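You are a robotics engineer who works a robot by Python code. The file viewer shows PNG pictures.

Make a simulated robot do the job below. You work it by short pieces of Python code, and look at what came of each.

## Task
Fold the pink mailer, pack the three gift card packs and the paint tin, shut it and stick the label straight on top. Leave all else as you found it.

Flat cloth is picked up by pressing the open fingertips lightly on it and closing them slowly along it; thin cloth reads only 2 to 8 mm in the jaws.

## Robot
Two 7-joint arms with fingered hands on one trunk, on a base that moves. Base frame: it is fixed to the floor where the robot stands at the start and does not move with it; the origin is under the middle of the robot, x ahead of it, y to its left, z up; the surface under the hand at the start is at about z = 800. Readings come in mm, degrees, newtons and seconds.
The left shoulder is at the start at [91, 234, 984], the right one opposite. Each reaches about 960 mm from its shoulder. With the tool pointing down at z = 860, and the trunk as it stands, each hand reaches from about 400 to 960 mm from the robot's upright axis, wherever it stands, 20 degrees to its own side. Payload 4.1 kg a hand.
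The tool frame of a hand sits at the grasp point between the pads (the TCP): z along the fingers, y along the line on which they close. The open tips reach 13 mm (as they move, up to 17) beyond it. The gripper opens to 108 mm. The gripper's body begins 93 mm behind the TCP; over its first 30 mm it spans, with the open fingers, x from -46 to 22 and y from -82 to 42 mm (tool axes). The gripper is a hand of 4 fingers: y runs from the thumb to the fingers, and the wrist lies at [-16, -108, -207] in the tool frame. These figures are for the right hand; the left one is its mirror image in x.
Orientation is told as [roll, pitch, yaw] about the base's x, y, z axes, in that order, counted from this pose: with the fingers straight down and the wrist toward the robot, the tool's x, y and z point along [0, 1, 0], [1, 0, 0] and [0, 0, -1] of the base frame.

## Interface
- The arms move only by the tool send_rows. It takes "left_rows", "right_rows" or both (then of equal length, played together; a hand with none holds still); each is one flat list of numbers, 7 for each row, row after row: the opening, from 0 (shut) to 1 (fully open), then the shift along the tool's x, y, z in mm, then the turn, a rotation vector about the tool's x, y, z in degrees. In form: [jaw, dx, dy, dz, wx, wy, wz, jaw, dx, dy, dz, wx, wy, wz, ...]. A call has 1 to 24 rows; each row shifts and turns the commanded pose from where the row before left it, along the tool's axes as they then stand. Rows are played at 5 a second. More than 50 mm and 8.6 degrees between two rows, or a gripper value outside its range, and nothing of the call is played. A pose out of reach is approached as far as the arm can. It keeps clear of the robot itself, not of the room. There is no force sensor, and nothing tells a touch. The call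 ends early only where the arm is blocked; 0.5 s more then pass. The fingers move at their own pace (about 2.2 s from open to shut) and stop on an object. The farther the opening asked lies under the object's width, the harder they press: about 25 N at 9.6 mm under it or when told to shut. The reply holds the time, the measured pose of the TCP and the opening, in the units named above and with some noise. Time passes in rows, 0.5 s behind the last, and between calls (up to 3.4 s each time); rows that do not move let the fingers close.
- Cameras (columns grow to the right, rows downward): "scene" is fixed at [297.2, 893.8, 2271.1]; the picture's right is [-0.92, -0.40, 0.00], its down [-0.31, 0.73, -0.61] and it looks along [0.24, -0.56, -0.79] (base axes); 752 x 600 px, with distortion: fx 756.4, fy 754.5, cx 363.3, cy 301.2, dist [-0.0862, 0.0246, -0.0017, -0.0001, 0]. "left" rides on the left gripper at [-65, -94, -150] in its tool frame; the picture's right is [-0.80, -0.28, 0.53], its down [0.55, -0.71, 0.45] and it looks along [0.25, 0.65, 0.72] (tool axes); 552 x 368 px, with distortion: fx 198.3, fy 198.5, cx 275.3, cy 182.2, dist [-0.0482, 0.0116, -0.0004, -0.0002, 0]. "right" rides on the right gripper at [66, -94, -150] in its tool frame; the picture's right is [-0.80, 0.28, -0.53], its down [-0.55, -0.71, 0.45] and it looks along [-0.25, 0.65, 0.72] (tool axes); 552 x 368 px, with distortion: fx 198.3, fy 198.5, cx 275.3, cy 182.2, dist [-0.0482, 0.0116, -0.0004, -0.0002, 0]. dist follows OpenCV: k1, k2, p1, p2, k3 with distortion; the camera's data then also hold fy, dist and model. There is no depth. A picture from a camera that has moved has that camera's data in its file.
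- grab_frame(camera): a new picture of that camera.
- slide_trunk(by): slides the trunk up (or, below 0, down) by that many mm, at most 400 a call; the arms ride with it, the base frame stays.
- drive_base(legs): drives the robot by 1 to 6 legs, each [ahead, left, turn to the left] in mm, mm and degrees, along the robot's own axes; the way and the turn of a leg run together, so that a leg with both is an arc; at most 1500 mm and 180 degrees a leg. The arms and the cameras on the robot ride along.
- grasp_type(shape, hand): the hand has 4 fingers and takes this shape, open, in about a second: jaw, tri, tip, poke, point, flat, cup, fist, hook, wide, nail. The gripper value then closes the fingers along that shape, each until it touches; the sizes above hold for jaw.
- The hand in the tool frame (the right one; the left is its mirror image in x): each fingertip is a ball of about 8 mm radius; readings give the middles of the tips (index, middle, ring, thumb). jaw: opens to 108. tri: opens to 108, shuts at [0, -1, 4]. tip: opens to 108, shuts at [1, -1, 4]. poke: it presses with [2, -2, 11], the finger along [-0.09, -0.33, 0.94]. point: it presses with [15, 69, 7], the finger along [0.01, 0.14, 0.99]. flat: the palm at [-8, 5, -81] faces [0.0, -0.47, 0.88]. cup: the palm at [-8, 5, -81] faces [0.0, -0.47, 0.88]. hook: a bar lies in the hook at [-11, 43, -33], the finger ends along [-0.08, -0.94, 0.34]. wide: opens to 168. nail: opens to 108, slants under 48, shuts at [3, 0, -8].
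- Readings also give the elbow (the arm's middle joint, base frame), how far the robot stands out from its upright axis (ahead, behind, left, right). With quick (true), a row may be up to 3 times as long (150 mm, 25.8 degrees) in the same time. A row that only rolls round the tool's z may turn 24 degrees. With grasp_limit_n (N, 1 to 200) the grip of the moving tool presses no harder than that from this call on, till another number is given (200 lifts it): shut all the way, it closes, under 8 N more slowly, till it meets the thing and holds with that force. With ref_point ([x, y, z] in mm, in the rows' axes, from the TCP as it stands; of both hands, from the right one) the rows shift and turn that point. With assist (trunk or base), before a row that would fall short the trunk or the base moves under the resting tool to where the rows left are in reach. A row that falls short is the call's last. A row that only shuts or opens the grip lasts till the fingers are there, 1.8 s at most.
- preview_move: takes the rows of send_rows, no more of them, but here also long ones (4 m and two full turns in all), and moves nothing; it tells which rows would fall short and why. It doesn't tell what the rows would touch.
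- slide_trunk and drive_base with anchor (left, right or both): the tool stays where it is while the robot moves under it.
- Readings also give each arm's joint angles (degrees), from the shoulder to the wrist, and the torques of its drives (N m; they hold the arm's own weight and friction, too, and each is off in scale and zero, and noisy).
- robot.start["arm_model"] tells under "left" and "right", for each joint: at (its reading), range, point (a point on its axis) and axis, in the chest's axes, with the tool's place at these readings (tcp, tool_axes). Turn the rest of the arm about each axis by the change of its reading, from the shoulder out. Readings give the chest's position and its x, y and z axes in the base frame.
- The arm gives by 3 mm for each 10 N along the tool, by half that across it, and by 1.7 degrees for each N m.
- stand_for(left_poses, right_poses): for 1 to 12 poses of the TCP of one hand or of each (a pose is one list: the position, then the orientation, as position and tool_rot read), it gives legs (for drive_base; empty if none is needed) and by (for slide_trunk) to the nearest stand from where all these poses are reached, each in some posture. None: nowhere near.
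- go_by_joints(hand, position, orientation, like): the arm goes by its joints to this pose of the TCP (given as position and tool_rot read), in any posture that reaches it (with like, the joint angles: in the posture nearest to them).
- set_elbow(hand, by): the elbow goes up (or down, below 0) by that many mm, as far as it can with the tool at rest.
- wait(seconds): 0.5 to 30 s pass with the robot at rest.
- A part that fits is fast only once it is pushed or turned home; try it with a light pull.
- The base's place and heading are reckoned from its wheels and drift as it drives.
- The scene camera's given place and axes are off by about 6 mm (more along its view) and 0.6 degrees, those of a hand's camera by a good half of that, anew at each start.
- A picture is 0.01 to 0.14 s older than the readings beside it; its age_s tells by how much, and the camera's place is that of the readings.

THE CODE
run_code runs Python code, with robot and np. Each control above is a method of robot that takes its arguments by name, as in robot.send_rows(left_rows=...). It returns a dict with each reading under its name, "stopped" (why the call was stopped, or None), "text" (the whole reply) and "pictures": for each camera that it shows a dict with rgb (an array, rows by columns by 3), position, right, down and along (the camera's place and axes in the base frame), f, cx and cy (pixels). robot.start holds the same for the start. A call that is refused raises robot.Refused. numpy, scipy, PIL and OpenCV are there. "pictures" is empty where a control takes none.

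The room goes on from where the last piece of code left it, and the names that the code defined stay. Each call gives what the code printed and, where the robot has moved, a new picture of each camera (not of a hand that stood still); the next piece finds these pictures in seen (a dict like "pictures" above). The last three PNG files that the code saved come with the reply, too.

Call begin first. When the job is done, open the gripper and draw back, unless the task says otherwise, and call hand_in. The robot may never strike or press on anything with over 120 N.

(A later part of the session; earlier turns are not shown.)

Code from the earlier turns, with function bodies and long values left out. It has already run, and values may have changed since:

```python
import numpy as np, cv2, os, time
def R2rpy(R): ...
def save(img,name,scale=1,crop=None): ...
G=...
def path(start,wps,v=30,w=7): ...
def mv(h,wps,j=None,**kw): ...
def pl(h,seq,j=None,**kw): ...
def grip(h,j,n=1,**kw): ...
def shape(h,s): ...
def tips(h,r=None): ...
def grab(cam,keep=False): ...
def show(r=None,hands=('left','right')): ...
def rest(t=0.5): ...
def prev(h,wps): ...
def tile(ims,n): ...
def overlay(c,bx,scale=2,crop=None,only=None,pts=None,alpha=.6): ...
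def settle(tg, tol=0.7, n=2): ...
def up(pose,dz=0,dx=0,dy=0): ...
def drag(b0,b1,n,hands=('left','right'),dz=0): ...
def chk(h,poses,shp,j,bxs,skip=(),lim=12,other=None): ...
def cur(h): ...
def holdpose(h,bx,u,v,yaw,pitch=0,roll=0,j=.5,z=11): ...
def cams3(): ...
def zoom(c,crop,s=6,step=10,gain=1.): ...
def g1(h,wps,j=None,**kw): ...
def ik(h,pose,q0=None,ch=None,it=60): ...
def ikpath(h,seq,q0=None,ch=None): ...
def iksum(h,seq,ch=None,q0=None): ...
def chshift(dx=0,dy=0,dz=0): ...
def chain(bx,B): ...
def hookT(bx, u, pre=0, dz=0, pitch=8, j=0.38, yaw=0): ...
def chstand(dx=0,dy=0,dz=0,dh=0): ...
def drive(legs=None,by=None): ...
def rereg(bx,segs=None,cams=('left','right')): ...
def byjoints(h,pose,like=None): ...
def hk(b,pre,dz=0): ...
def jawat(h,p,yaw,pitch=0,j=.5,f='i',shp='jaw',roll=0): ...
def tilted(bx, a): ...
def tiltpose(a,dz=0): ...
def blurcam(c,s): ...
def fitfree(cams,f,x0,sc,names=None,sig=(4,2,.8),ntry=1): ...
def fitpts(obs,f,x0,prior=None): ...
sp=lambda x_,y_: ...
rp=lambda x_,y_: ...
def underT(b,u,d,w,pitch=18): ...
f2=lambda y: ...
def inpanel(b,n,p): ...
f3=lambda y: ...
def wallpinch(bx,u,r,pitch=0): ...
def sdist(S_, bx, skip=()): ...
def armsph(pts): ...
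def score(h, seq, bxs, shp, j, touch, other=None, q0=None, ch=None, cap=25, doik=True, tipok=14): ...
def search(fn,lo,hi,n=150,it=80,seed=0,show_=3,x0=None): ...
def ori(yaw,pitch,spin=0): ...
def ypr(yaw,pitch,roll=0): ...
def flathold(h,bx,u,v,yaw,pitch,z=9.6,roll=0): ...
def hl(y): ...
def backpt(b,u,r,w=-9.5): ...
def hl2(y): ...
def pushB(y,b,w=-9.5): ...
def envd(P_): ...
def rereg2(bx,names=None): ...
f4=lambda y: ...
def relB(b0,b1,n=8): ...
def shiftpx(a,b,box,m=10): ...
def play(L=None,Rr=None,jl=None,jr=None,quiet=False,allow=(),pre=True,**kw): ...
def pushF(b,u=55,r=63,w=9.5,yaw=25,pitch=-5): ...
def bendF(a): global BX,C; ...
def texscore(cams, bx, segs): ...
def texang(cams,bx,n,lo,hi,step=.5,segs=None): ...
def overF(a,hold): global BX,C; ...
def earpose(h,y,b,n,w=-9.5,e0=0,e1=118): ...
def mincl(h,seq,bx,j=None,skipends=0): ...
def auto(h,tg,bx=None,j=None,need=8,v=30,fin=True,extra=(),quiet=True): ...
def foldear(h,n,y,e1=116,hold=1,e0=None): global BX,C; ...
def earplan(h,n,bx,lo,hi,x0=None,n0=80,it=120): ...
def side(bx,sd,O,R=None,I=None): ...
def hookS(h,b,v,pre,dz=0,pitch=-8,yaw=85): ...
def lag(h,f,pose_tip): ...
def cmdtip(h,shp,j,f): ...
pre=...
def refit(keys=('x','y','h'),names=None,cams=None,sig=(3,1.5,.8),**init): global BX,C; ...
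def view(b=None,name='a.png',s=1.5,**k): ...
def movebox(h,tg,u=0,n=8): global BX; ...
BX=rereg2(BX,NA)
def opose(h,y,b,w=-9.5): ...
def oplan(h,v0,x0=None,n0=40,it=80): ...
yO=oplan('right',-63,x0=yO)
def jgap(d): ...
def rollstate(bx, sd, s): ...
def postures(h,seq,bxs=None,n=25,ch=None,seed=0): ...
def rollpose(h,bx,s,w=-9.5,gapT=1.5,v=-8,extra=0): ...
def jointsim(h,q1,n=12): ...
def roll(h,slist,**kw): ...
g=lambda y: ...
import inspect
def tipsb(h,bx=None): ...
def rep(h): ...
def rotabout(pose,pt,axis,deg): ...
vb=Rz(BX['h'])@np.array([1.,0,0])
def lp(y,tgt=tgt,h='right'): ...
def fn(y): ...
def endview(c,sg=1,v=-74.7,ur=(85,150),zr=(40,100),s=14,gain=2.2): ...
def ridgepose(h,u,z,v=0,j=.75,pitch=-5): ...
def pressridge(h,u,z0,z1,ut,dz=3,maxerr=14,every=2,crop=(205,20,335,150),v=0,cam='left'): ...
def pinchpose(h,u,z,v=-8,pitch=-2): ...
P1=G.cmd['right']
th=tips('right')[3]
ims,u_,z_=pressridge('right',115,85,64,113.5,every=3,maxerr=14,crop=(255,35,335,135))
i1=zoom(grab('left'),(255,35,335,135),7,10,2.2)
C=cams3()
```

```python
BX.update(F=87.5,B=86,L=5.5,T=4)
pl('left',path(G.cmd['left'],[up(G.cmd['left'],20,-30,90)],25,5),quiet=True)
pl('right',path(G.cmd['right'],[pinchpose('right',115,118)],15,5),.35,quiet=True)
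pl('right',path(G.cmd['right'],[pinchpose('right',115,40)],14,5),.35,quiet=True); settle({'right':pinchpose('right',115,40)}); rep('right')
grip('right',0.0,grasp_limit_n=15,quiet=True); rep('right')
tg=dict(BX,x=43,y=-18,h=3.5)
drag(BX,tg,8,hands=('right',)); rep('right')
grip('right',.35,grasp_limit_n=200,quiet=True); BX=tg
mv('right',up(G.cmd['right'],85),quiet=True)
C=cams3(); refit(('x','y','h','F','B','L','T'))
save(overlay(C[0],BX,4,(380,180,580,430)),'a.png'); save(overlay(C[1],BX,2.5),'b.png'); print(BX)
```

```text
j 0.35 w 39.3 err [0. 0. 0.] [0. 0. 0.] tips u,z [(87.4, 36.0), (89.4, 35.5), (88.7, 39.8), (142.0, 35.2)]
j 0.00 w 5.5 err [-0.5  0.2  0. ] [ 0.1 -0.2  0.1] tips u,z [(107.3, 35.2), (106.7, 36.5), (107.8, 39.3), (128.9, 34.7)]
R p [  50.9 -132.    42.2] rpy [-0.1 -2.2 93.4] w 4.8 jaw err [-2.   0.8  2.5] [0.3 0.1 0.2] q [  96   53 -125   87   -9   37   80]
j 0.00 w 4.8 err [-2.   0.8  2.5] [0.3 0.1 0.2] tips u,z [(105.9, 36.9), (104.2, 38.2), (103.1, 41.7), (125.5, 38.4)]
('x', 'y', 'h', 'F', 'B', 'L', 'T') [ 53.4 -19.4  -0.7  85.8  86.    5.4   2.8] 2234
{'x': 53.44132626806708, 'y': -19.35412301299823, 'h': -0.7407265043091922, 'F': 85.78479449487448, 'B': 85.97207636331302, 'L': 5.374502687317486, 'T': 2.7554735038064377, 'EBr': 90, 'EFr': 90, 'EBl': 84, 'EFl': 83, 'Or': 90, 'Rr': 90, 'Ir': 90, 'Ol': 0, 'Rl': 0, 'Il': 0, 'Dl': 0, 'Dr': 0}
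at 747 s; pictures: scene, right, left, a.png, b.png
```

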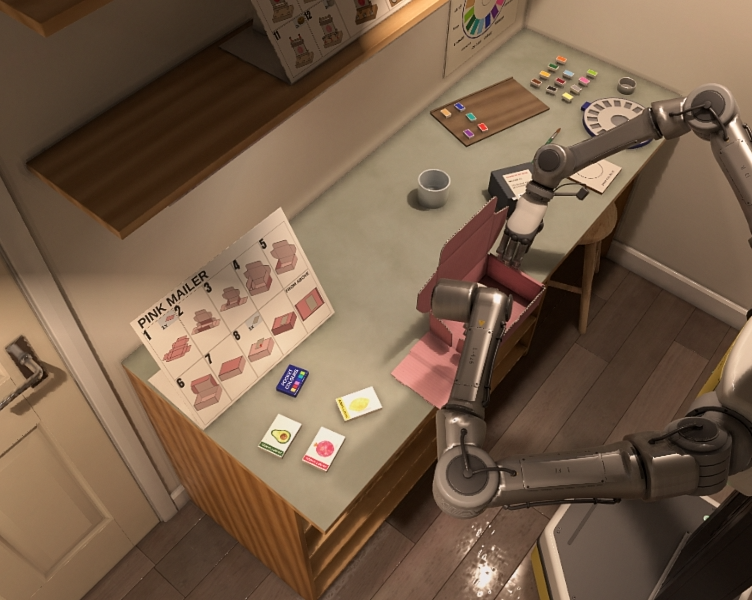

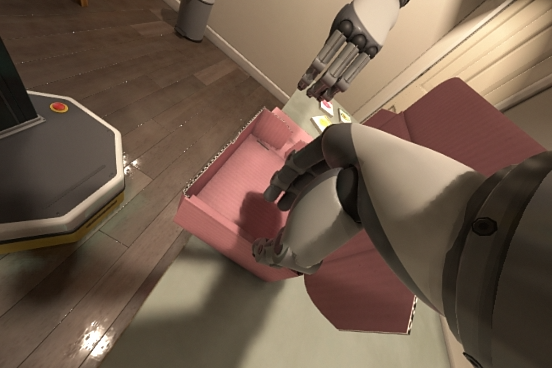

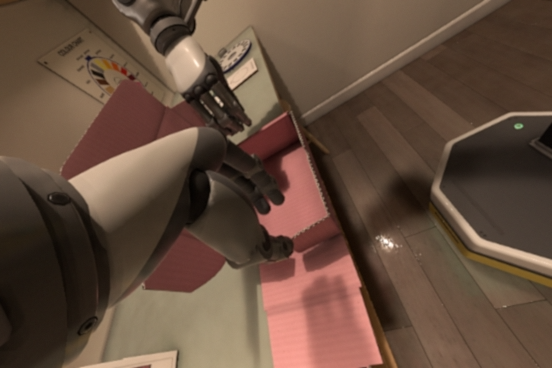

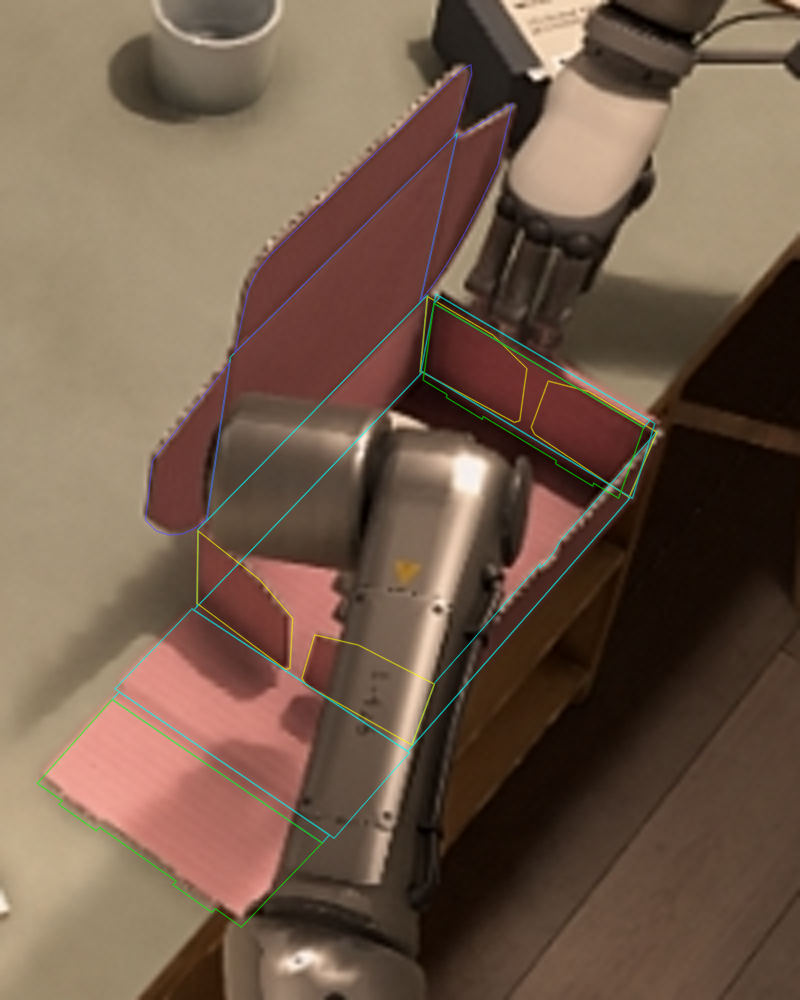

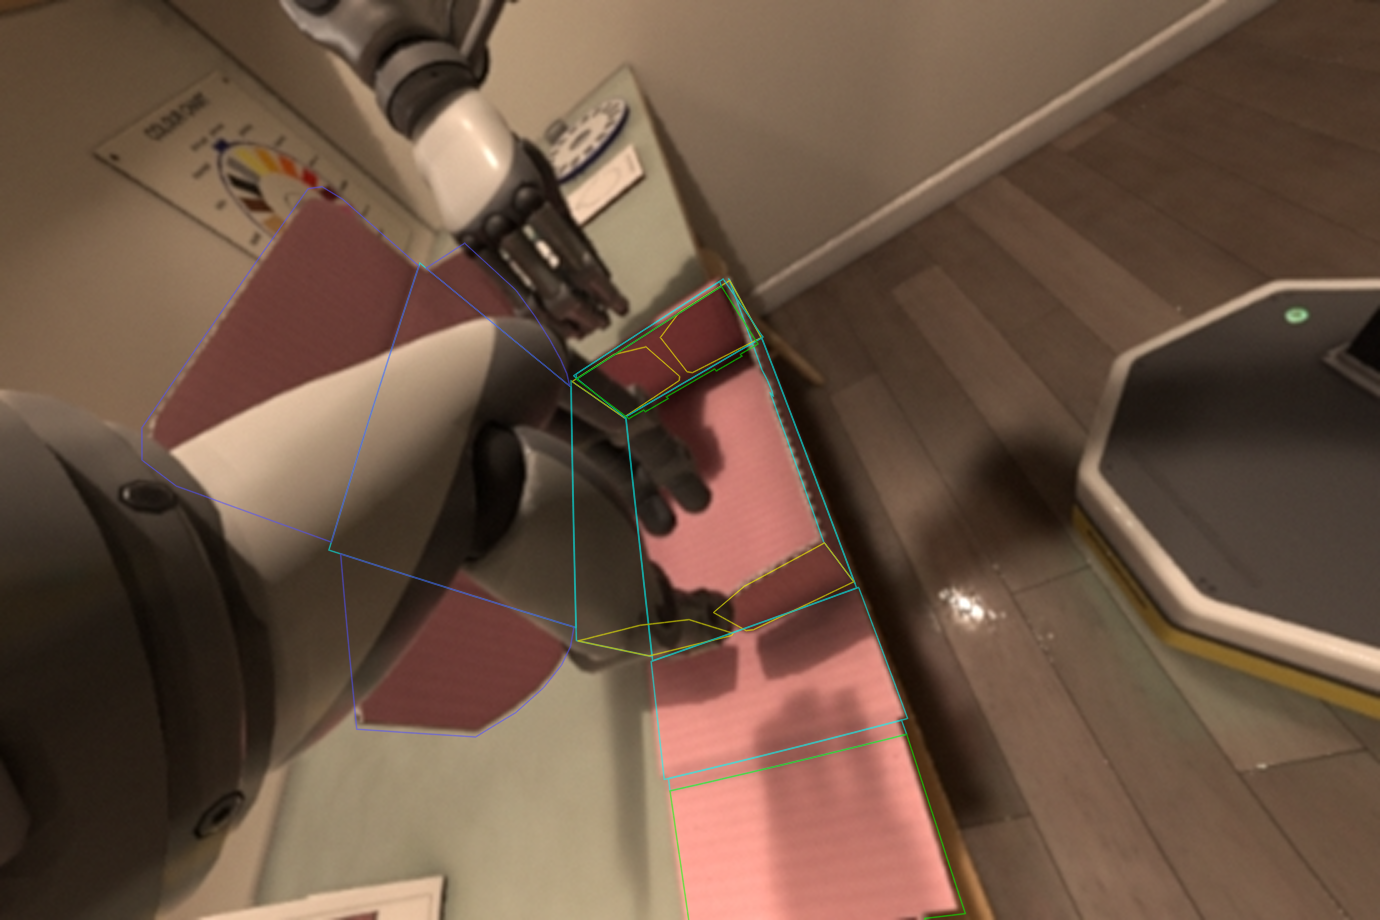

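```python
BX.update(F=87,B=86)
hp=holdpose('right',BX,35,-2,80,j=.3)
print(chk('right',path(up(hp,110),[hp],10),'jaw',.3,BX,('base','table')))
auto('right',up(hp,115),j=.3); g1('right',up(hp,4),skip=('base','table'),quiet=True)
mv('right',up(hp,-4),v=3,quiet=True); rep('right')
tg=dict(BX,x=42,y=-19,h=3.0)
drag(BX,tg,8,hands=('right',)); BX=tg
C=cams3(); refit(('x','y','h','F','B','L','T'))
save(overlay(C[0],BX,4,(380,180,580,430)),'a.png'); save(overlay(C[1],BX,2.5),'b.png'); print(BX)
```

```text
{}
j 0.30 w 32.0 err [-0.7 -0.4  6.4] [-0.2  0.1  0.1] tips u,z [(10.3, 12.1), (12.8, 11.9), (16.4, 16.7), (59.4, 12.6)]
R p [ 41.4 -55.4  14.7] rpy [-0.1 -0.1 82.8] w 30.2 jaw err [-0.4 -1.3  4. ] [ 0.1 -0.1 -0.2] q [  97   45 -126   91  -10   20   95]
('x', 'y', 'h', 'F', 'B', 'L', 'T') [ 53.3 -20.   -0.5  86.1  86.6   4.5   3.3] 2024
{'x': 53.27857111064366, 'y': -19.980411488794275, 'h': -0.5028303712451141, 'F': 86.13262632109054, 'B': 86.64907049754308, 'L': 4.50000086272706, 'T': 3.342243230153734, 'EBr': 90, 'EFr': 90, 'EBl': 84, 'EFl': 83, 'Or': 90, 'Rr': 90, 'Ir': 90, 'Ol': 0, 'Rl': 0, 'Il': 0, 'Dl': 0, 'Dr': 0}
at 754 s; pictures: scene, right, a.png, b.png
```

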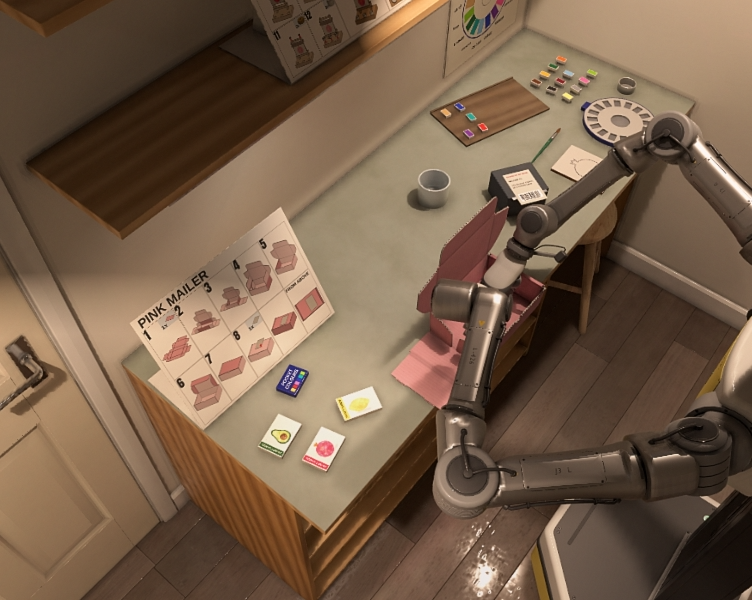

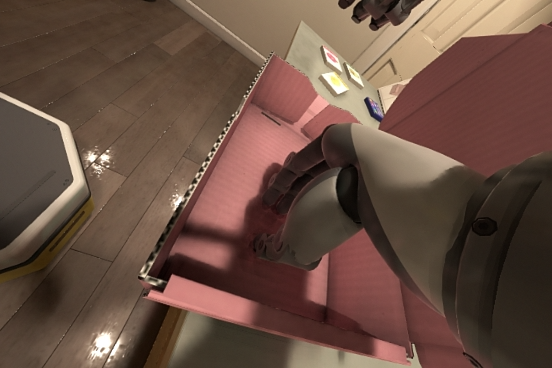

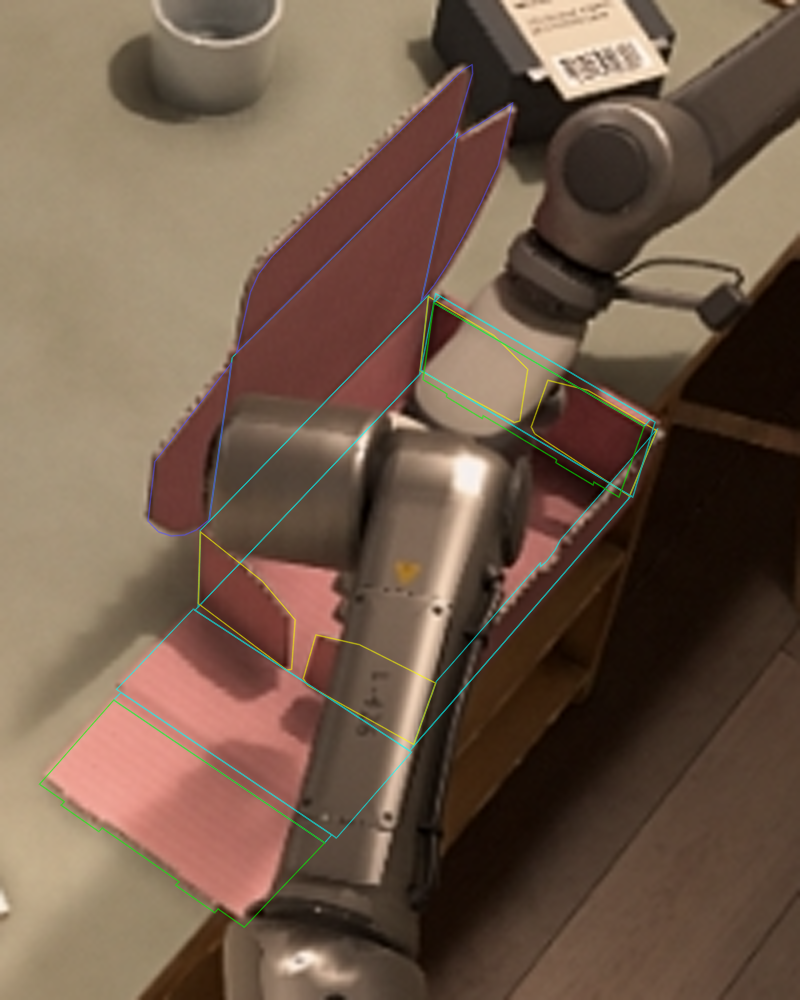

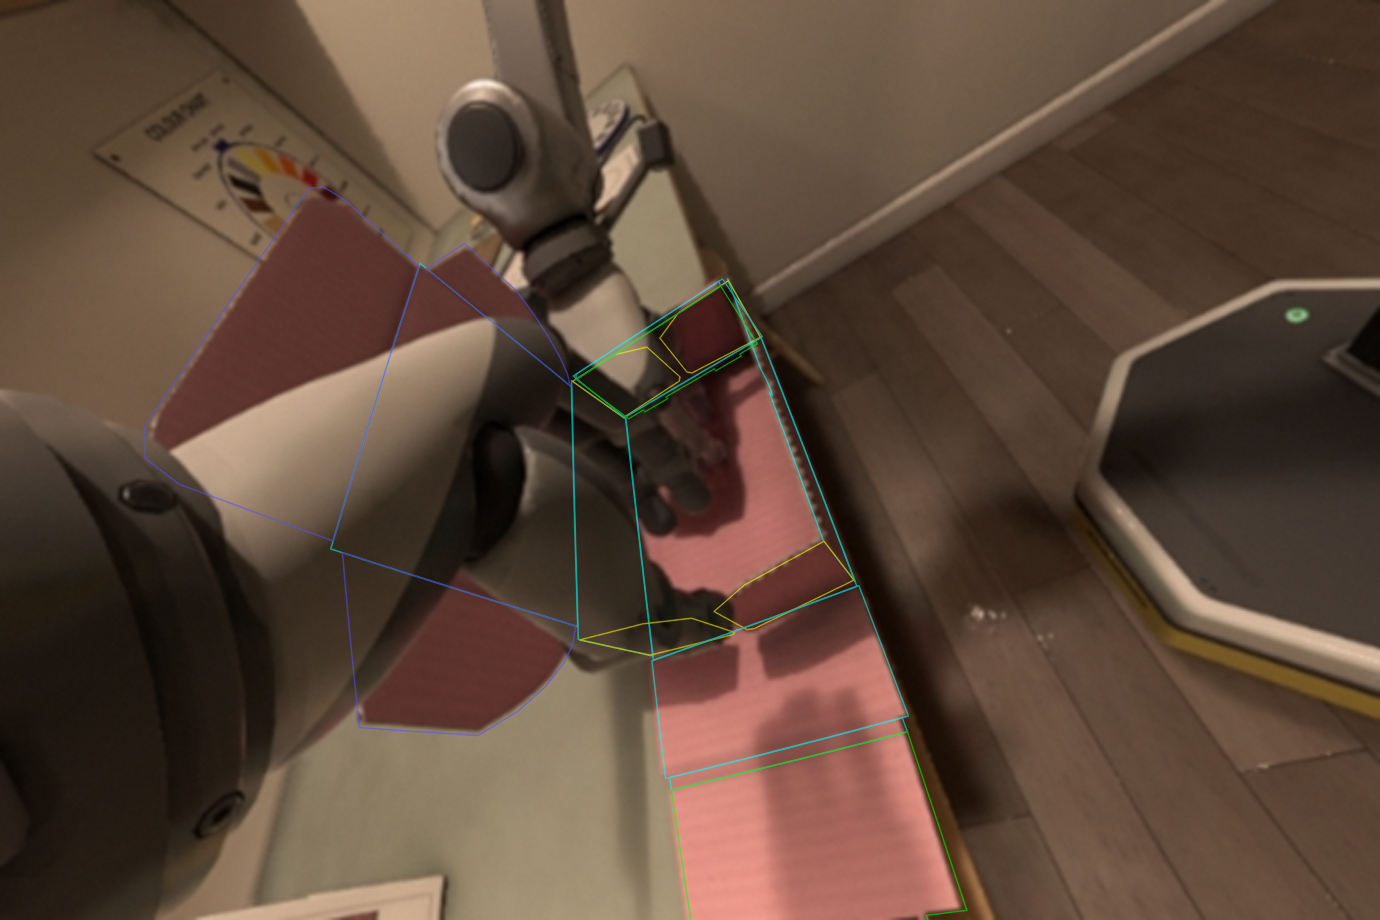

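```python
BX.update(F=87,B=86)
mv('right',[up(G.cmd['right'],14),up(G.cmd['right'],120,0,-20),up(G.cmd['right'],140,-20,-110)],v=20,quiet=True)
pp=wallpinch(BX,-45,35)
print(prev('left',[up(pp,75),pp])[:300], iksum('left',path(G.cmd['left'],[up(pp,75),pp])))
movebox('left',dict(x=42,y=-19,h=3.0),u=-45)
save(overlay(C[0],BX,4,(380,180,580,430)),'a.png'); save(overlay(C[1],BX,2.5),'b.png'); print(BX); show()
```

```text
every row is in reach ('ikerr 0 margin 11', [67, 62, -56, 119, 94, -60, -6], [78, 43, -94, 129, 36, -84, 110])
L p [-38.2  22.6  32.3] rpy [-0.2  0.1  2.4] w 0.0 jaw err [ 0.1  1.6 -0.4] [-0.1  0.5 -0. ] q [  60   37  -74  130   30 -102   99]
('x', 'y', 'h') [ 45.1 -11.1   7.9] 2227
{'x': 45.07896116036961, 'y': -11.063438658332135, 'h': 7.883355211720556, 'F': 87, 'B': 86, 'L': 4.50000086272706, 'T': 3.342243230153734, 'EBr': 90, 'EFr': 90, 'EBl': 84, 'EFl': 83, 'Or': 90, 'Rr': 90, 'Ir': 90, 'Ol': 0, 'Rl': 0, 'Il': 0, 'Dl': 0, 'Dr': 0}
L p [-37.8  20.3 124.5] rpy [-0.2  0.   2.4] w 31.4 jaw err [ 0.5 -0.7  1.8] [-0.1  0.4 -0. ] q [  74   41  -71  135   47 -104  104]
R p [  19.2 -166.8  151.3] rpy [-0.1 -0.1 82.9] w 34.8 jaw err [-2.6 -2.7  0.6] [ 0.1 -0.1 -0.1] q [ 111   65 -128   99  -17   36  100]
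at 768 s; pictures: scene, right, left, a.png, b.png
```

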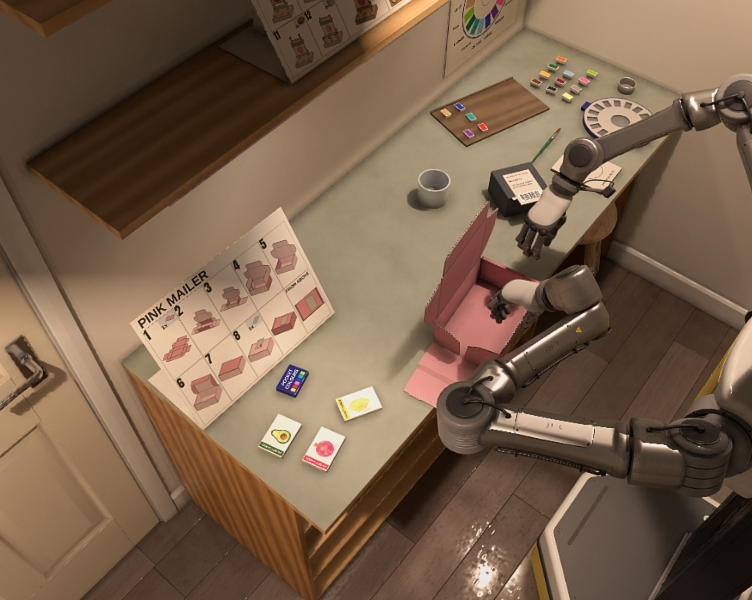

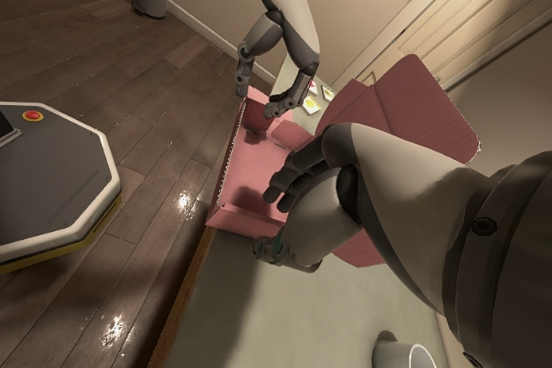

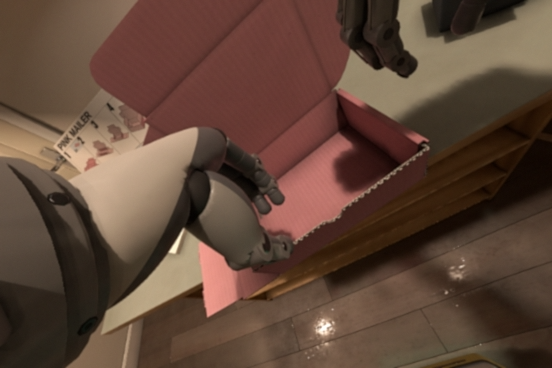

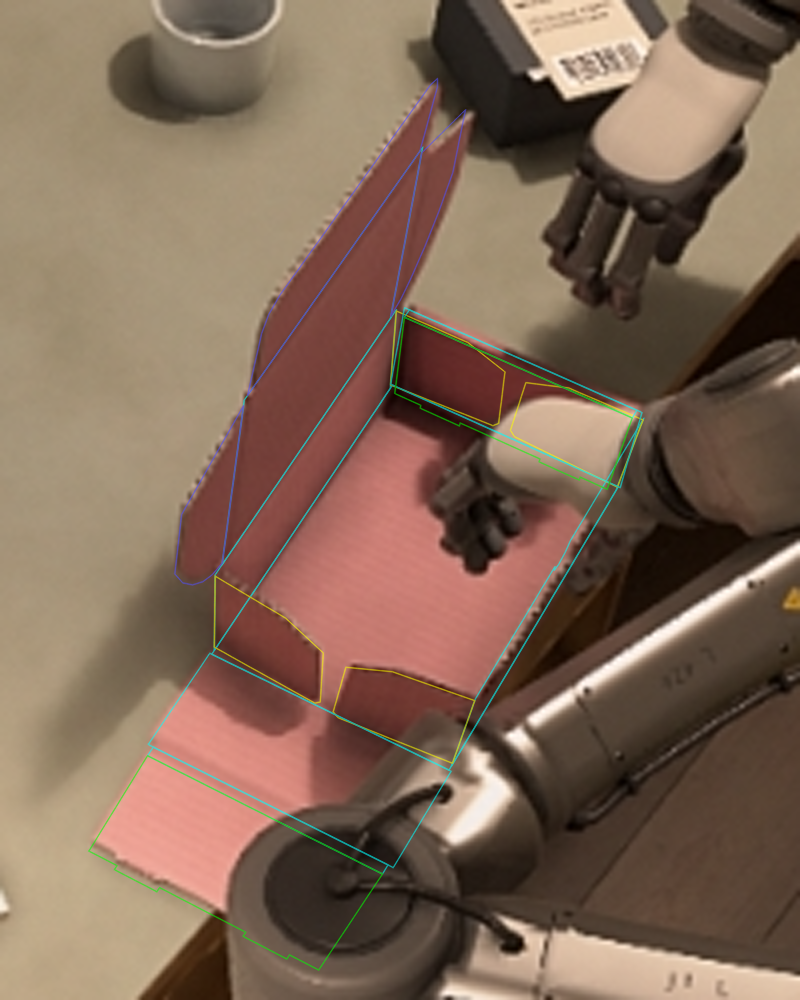

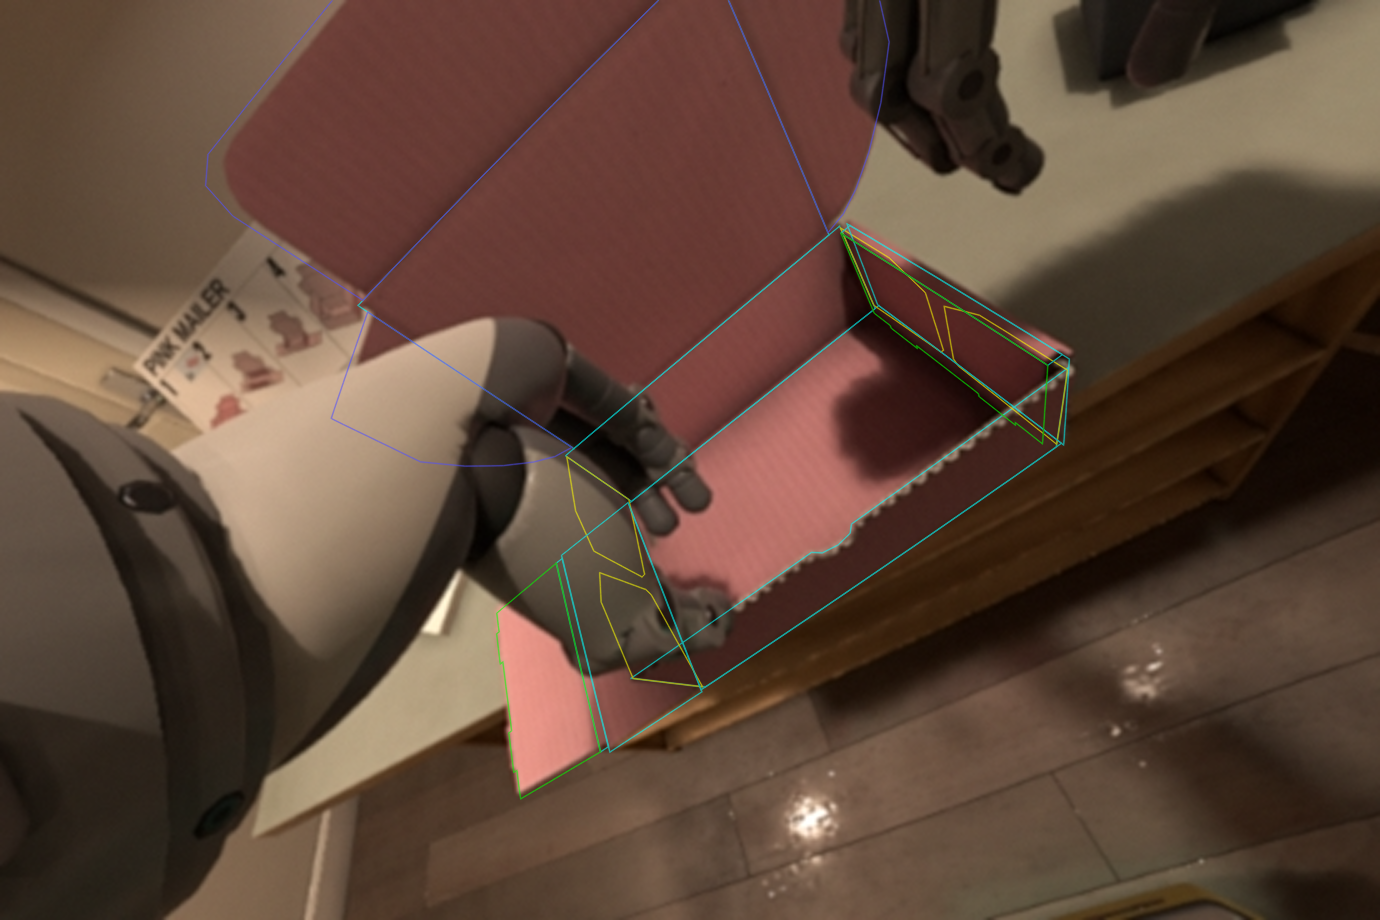

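```python
BX.update(F=87,B=86,L=4.5,T=1.5)
hp=holdpose('right',BX,32,-2,80,j=.3)
oth=('right',hp,'jaw',.3)
bs=[dict(BX,Ol=a,EFl=max(83,min(90,a)),EBl=max(84,min(90,a))) for a in (0,0,20,45,70,90)]
s=[opose('left',yO,b,w=-20 if i==0 else -9.5) for i,b in enumerate(bs)]
print(score('left',s,bs,'point',1,{'Ol':'i','table':'i','EFl':'i','EBl':'i'},other=oth,q0=G.last['left_joint angles'],cap=30,tipok=24))
res=postures('left',s,bs)
G.O0=62
RP=[rollpose('left',BX,s_) for s_ in (-1,-.5,0,30,60,90,112)]
print(score('left',[r[0] for r in RP],[r[2] for r in RP],'jaw',[r[1] for r in RP],{'Ol':'t','Il':'imr','Rl':'imrt','EFl':'t','EBl':'t'},other=oth,doik=False,cap=30))
seqR=[r[0] for r in RP]+[pinchpose('left',115,36),ridgepose('left',115,70),ridgepose('left',125,120)]
res2=postures('left',seqR,[r[2] for r in RP]+[RP[-1][2]]*3)
```

```text
(5.24178021819991, 'Rl-i@3')
(20, 131, [-14, 13, -33, 104, 47, 45, -52], [4, 53, -39, 123, 60, 12, -30])
(20, 131, [-14, 13, -33, 104, 47, 45, -52], [4, 53, -39, 123, 61, 12, -30])
(19, 131, [-13, 15, -35, 105, 50, 47, -55], [5, 54, -40, 123, 64, 13, -33])
(19, 131, [-12, 18, -38, 106, 55, 49, -58], [6, 55, -41, 123, 68, 14, -36])
(19, 131, [-13, 16, -36, 105, 52, 48, -56], [6, 55, -41, 123, 66, 13, -35])
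(18, 131, [-5, 27, -48, 107, 67, 60, -65], [10, 59, -46, 124, 76, 18, -42])
(8.949816201683607, 'Il-m@0')
(40, 36, [44, 66, -73, 86, 15, 62, 51], [84, 68, -95, 91, -38, 46, 110])
(46, 36, [26, 48, -29, 77, -27, 69, 81], [75, 66, -80, 89, -49, 52, 117])
(42, 36, [40, 65, -66, 85, 9, 62, 55], [83, 68, -94, 91, -39, 46, 111])
(50, 36, [32, 59, -49, 81, -6, 63, 66], [81, 67, -90, 90, -42, 48, 113])
(50, 36, [28, 54, -40, 79, -15, 65, 73], [78, 67, -85, 90, -45, 50, 115])
(41, 36, [42, 66, -70, 86, 12, 62, 53], [84, 68, -95, 91, -38, 46, 111])
at 768 s; pictures: none, as the robot has not moved
```

```python
mv('left',up(G.cmd['left'],20,-40,90),quiet=True)
shape('left','point')
pre=up(s[0],-5,-70,0)
print(prev('left',[up(pre,100),pre,s[0]])[:500])
auto('left',pre,quiet=False)
auto('right',up(hp,115),j=.3); g1('right',up(hp,4),skip=('base','table'),quiet=True)
mv('right',up(hp,-5),v=3,quiet=True); rep('right')
C=cams3(); refit(('x','y','h'))
save(overlay(C[0],BX,4,(380,180,580,450)),'a.png'); save(overlay(C[1],BX,2.5),'b.png'); print(BX); show()
```

```text
Traceback (most recent call last):
  File "code144", line 1, in <module>
    mv('left',up(G.cmd['left'],20,-40,90),quiet=True)
    ~~^^^^^^^^^^^^^^^^^^^^^^^^^^^^^^^^^^^^^^^^^^^^^^^
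  File "code79", line 17, in play
    if pre and len(s)>1: precheck(h,s)
                         ~~~~~~~~^^^^^
  File "code38", line 5, in precheck
    if not t.startswith('every row is in reach'): raise RuntimeError(h+' preview: '+t)
                                                  ^^^^^^^^^^^^^^^^^^^^^^^^^^^^^^^^^^^^
RuntimeError: left preview: left hand would fall short: row 4 (row 4: joint 4, 6 at its end (1 is at the shoulder); short by 22.0 mm and 0.0 degrees; another posture of the arm reaches the last pose; with assist the robot looks for a place from which the rows are in reach)
at 768 s; pictures: scene
```

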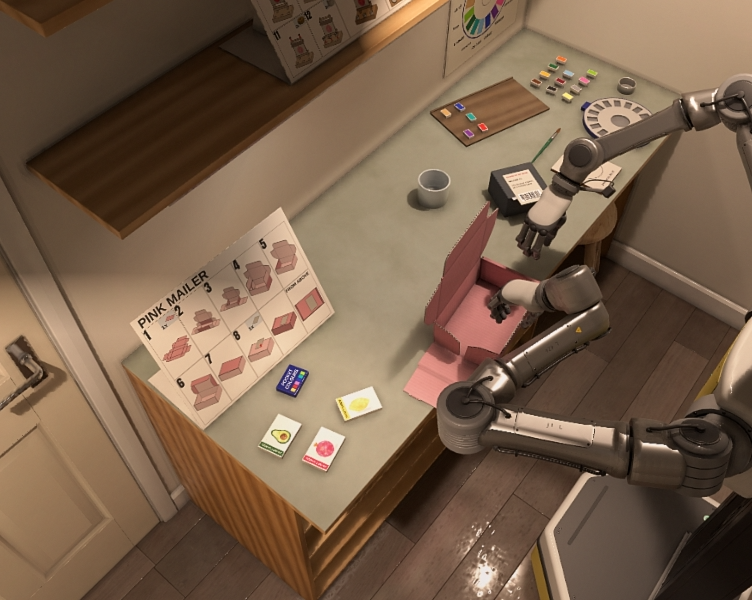

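```python
pre=up(s[0],-5,-60,0); print(pre[0],R2rpy(pre[1]))
A=(np.array([10,150,150.]),ypr(-20,-35)); B=(np.array([-40,190,110.]),pre[1]); B2=(pre[0]+[0,0,110],pre[1])
for w in ([A],[A,B],[A,B,B2,pre,s[0]]):
    print(prev('left',path(G.cmd['left'],w,45,15))[:300])
print(iksum('left',path(G.cmd['left'],[A,B,B2,pre,s[0]])))
print(chk('left',path(G.cmd['left'],[A,B,B2,pre],10),'point',1,BX,(),other=cur('right')))
```

```text
[-114.3  171.6  -90.5] [ 11.  -80.   -6.6]
every row is in reach
every row is in reach
every row is in reach
('ikerr 0 margin 2', [87, 50, -90, 138, 40, -87, 112], [9, 36, -62, 85, -104, -79, 132])
{}
at 768 s; pictures: scene
```

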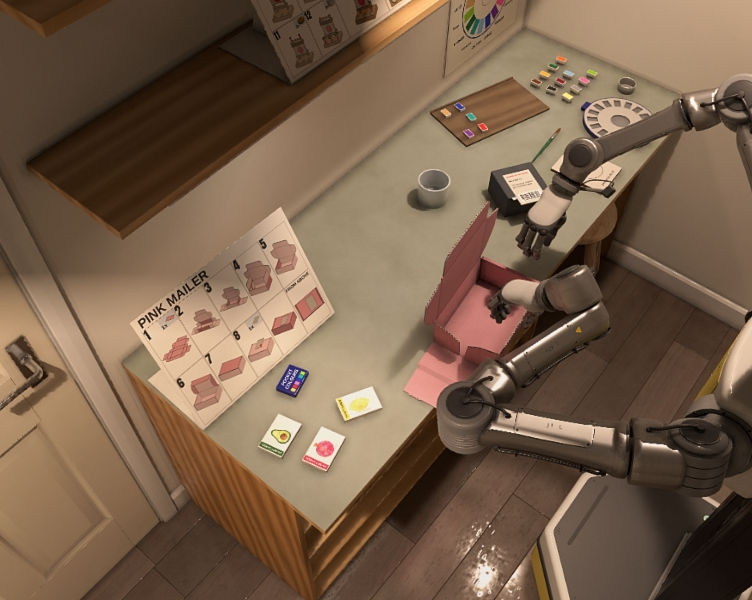

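```python
bs2=[dict(BX,Ol=a,EFl=max(83,min(90,a)),EBl=max(84,min(90,a))) for a in np.arange(0,91,10)]
sl=[opose('left',yO,b) for b in bs2]
print(prev('left',[A,B,B2,pre,s[0]]+sl)[:400])
o=ikpath('left',path(G.cmd['left'],[A,B,B2,pre,s[0]]+sl+[up(sl[-1],20,0,60),up(seqR[0],60,0,20)]+seqR))
for a in o[::4]: print(a[0].round().astype(int),round(a[1]),round(a[2]))
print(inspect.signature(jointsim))
```

```text
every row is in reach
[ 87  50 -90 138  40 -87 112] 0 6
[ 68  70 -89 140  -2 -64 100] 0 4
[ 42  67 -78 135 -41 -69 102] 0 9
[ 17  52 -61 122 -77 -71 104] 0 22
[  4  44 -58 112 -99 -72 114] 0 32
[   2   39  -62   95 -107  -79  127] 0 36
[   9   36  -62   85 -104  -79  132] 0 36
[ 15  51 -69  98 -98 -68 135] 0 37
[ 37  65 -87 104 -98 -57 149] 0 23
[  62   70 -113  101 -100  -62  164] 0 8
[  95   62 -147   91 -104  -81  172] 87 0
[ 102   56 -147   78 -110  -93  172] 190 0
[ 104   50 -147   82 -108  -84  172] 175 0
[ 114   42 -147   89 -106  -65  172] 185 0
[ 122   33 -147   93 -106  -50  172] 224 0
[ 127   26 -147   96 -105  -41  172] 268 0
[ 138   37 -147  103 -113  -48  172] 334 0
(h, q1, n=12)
at 768 s; pictures: scene
```

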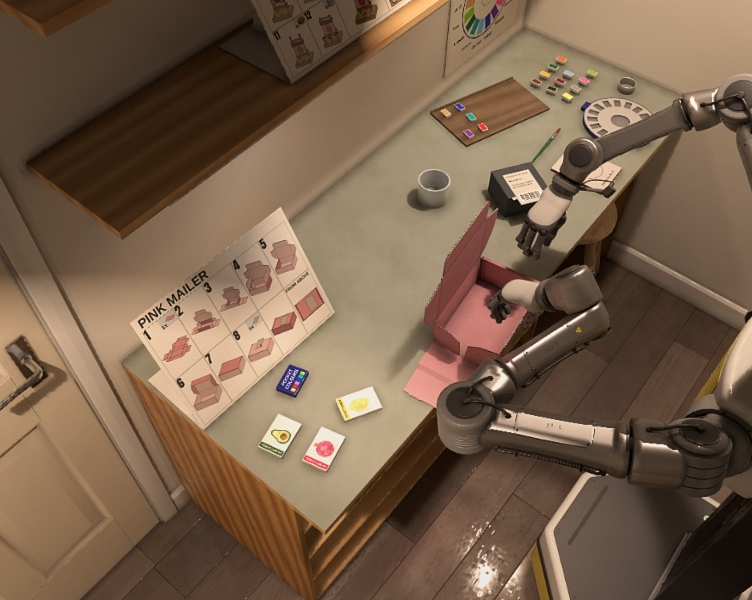

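```python
A2=(np.array([0,230,190.]),ypr(-55,-50))
g1('left',[A,A2],j=.3)
shape('left','point')
r_=postures('left',[A2],None,n=40)
for t in r_:
    if t[2][5]>0 and t[0]>20: print(t); jointsim('left',np.array(t[2])); break
```

```text
L p [  0.4 229.9 188.6] rpy [  0.4 -50.2 -55.3] w 31.4 jaw err [0. 0. 0.] [0. 0. 0.] q [ 15  69 -23 110 -27  25  95]
(38, 213, [14, 60, -13, 106, -47, 33, 112], [14, 60, -13, 106, -47, 33, 112])
(37, 213, [14, 64, -17, 107, -41, 30, 107], [14, 64, -17, 107, -41, 30, 107])
(35, 213, [15, 67, -21, 109, -33, 27, 101], [15, 67, -21, 109, -33, 27, 101])
(34, 213, [15, 69, -23, 110, -28, 25, 96], [15, 69, -23, 110, -28, 25, 96])
(33, 213, [16, 71, -25, 111, -23, 23, 92], [16, 71, -25, 111, -23, 23, 92])
(32, 213, [17, 73, -28, 112, -17, 22, 86], [17, 73, -28, 112, -17, 22, 86])
(38, 213, [14, 60, -13, 106, -47, 33, 112], [14, 60, -13, 106, -47, 33, 112])
at 775 s; pictures: scene, left
```

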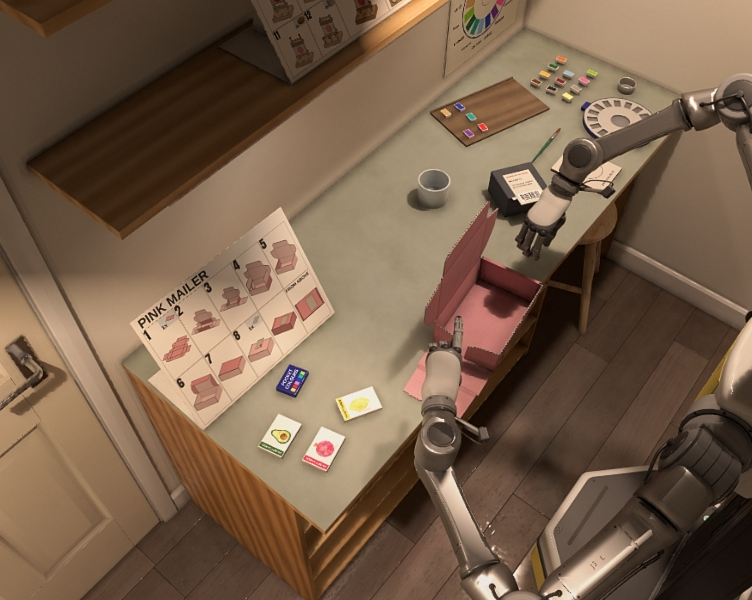

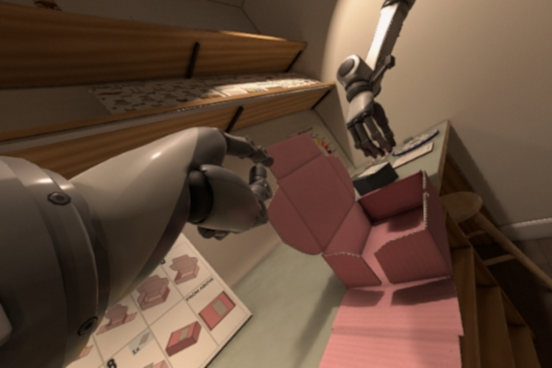

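```python
print(prev('left',[B,B2,pre,s[0]]+sl)[:300])
g1('left',[B,B2,pre])
auto('right',up(hp,115),j=.3); g1('right',up(hp,4),skip=('base','table'),quiet=True)
mv('right',up(hp,-5),v=3,quiet=True); rep('right')
C=cams3(); refit(('x','y','h'))
save(overlay(C[0],BX,4,(380,180,580,450)),'a.png'); save(overlay(C[1],BX,2.5),'b.png'); print(BX); show()
```

```text
every row is in reach
L p [-114.9  172.2  -88.9] rpy [ 11.1 -80.5  -6.4] w 0.0 point err [0. 0. 0.] [0. 0. 0.] q [ -11   28  -40   90 -127  -65  140]
j 0.30 w 31.9 err [0.7 0.1 6.2] [-0.3  0.3 -0.2] tips u,z [(7.9, 11.0), (9.1, 11.4), (13.1, 15.3), (56.5, 12.3)]
('x', 'y', 'h') [ 43.6 -10.2   7.9] 1853
{'x': 43.645016442527414, 'y': -10.233586558397107, 'h': 7.861239593552889, 'F': 87, 'B': 86, 'L': 4.5, 'T': 1.5, 'EBr': 90, 'EFr': 90, 'EBl': 84, 'EFl': 83, 'Or': 90, 'Rr': 90, 'Ir': 90, 'Ol': 0, 'Rl': 0, 'Il': 0, 'Dl': 0, 'Dr': 0}
L p [-114.9  172.4  -90.1] rpy [ 10.9 -80.4  -6.2] w 0.0 point err [ 0.   0.2 -1.2] [-0.   0.1  0. ] q [ -11   28  -40   90 -127  -65  140]
R p [ 48.2 -42.9  15.9] rpy [ 0.3  0.3 87.7] w 31.9 jaw err [0.7 0.1 6.2] [-0.3  0.3 -0.2] q [  96   43 -122   86  -14   28   97]
at 787 s; pictures: scene, right, left, a.png, b.png
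```

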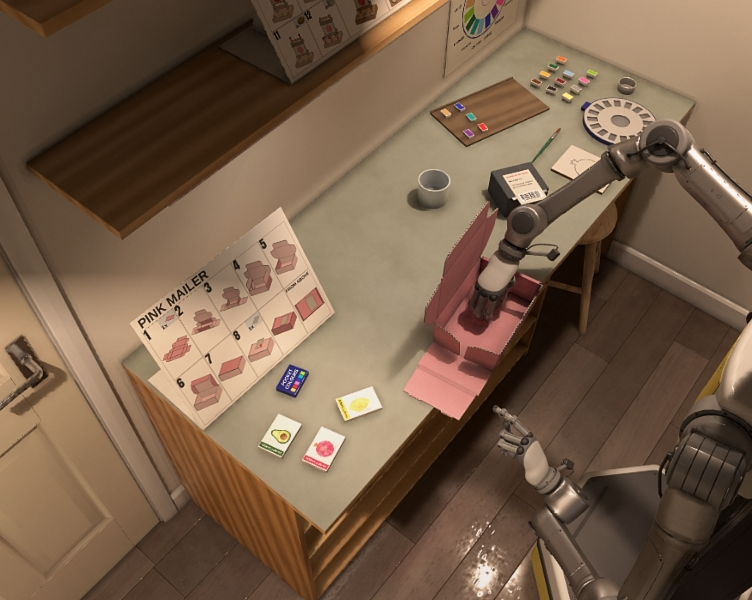

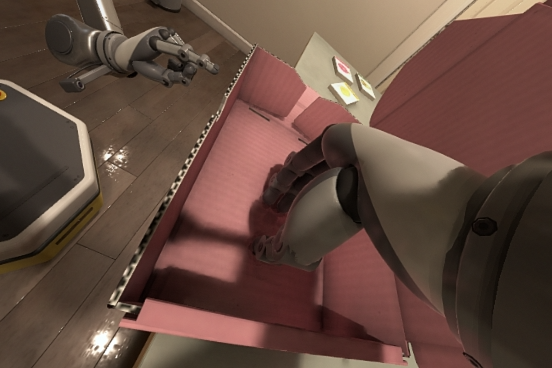

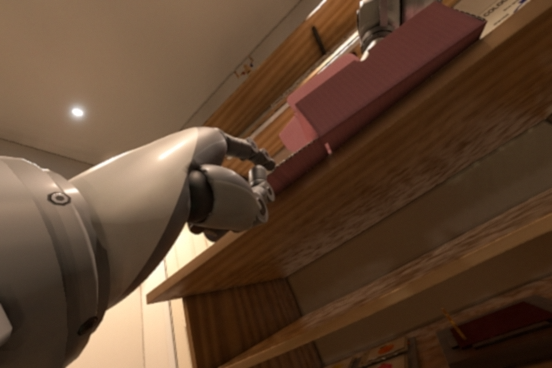

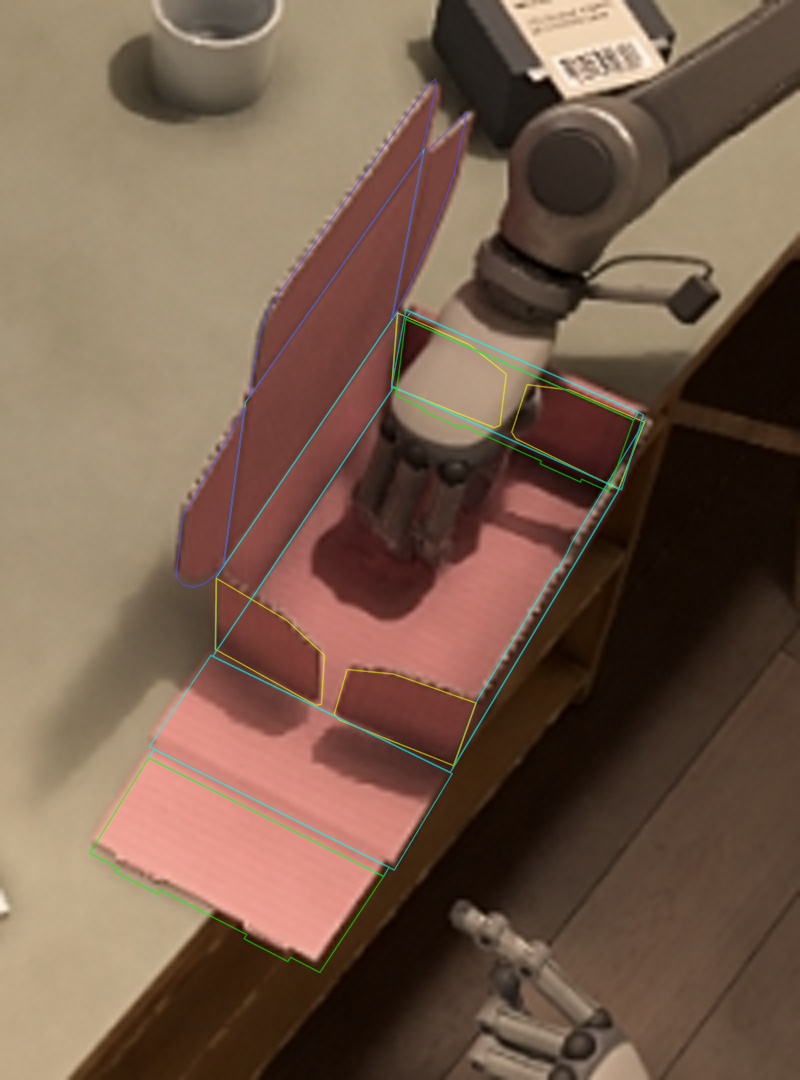

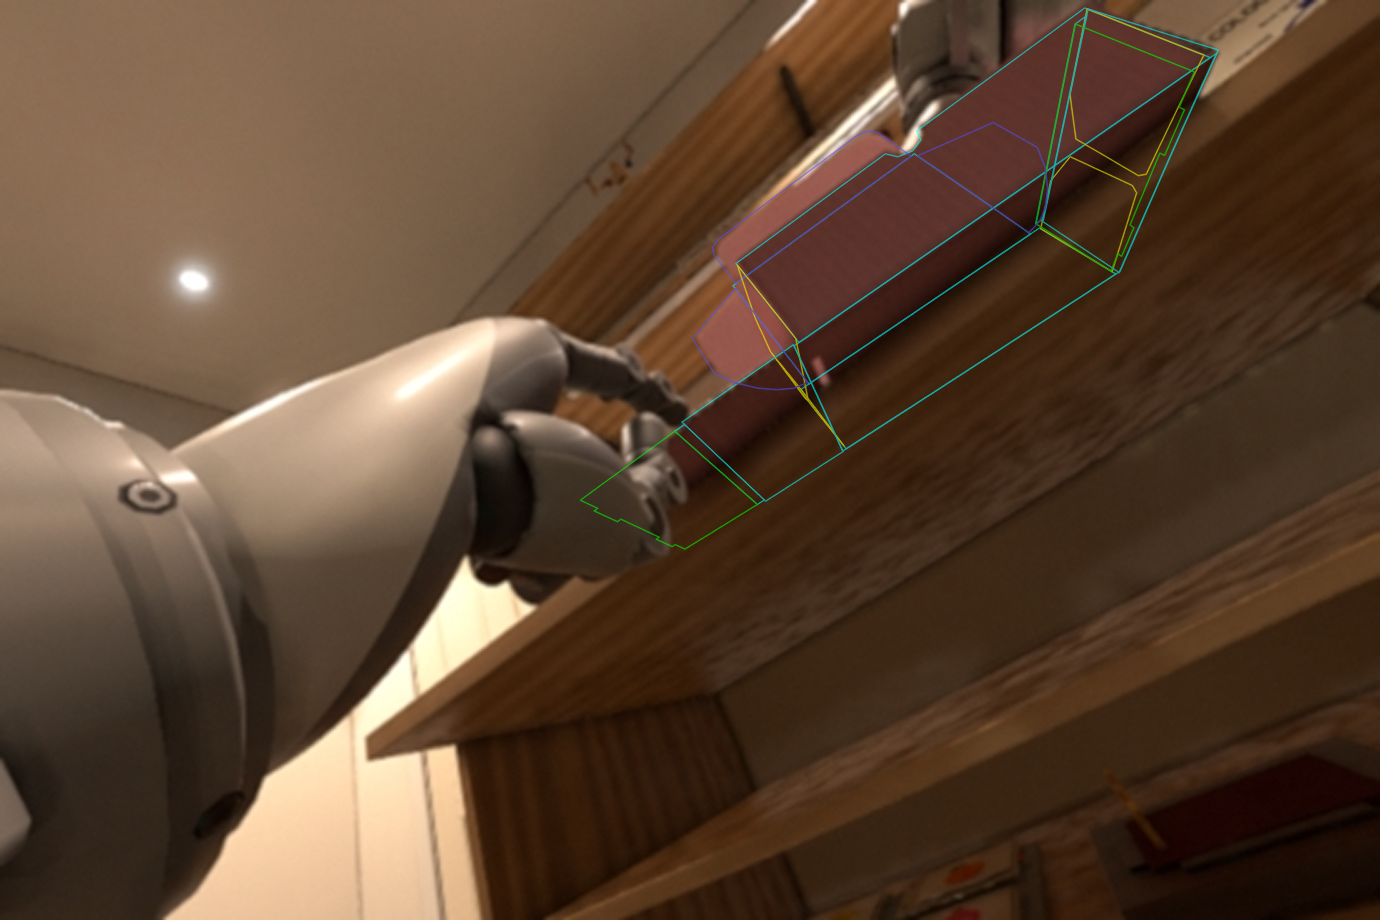

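```python
BX.update(x=44.3,y=-10.6)
def bO(a): return dict(BX,Ol=a,EFl=max(83,min(90,a)),EBl=max(84,min(90,a)))
s0=opose('left',yO,bO(0),w=-20)
pl('left',path(G.cmd['left'],[s0],15,5),quiet=True)
pl('left',[opose('left',yO,bO(a)) for a in np.arange(0,51,5)],quiet=False)
C=cams3(); BX=bO(50); refit(('x','y','h','Ol'))
save(overlay(C[0],BX,4,(380,180,580,450)),'a.png'); save(overlay(C[2],BX,2.5),'b.png'); print(BX)
```

```text
L p [-47.9 173.1 -25.2] rpy [ 17.3 -68.9 -38.2] w 0.0 point err [ 0.5  1.  -2.7] [ 0.1 -0.2 -0.1] q [   2   50  -42  103 -119  -39  151]
('x', 'y', 'h', 'Ol') [45.  -9.3  7.1 48.9] 2014
{'x': 44.990561850538036, 'y': -9.329592038384373, 'h': 7.1294079522194735, 'F': 87, 'B': 86, 'L': 4.5, 'T': 1.5, 'EBr': 90, 'EFr': 90, 'EBl': 84, 'EFl': 83, 'Or': 90, 'Rr': 90, 'Ir': 90, 'Ol': 48.89771997654664, 'Rl': 0, 'Il': 0, 'Dl': 0, 'Dr': 0}
at 791 s; pictures: scene, left, a.png, b.png
```

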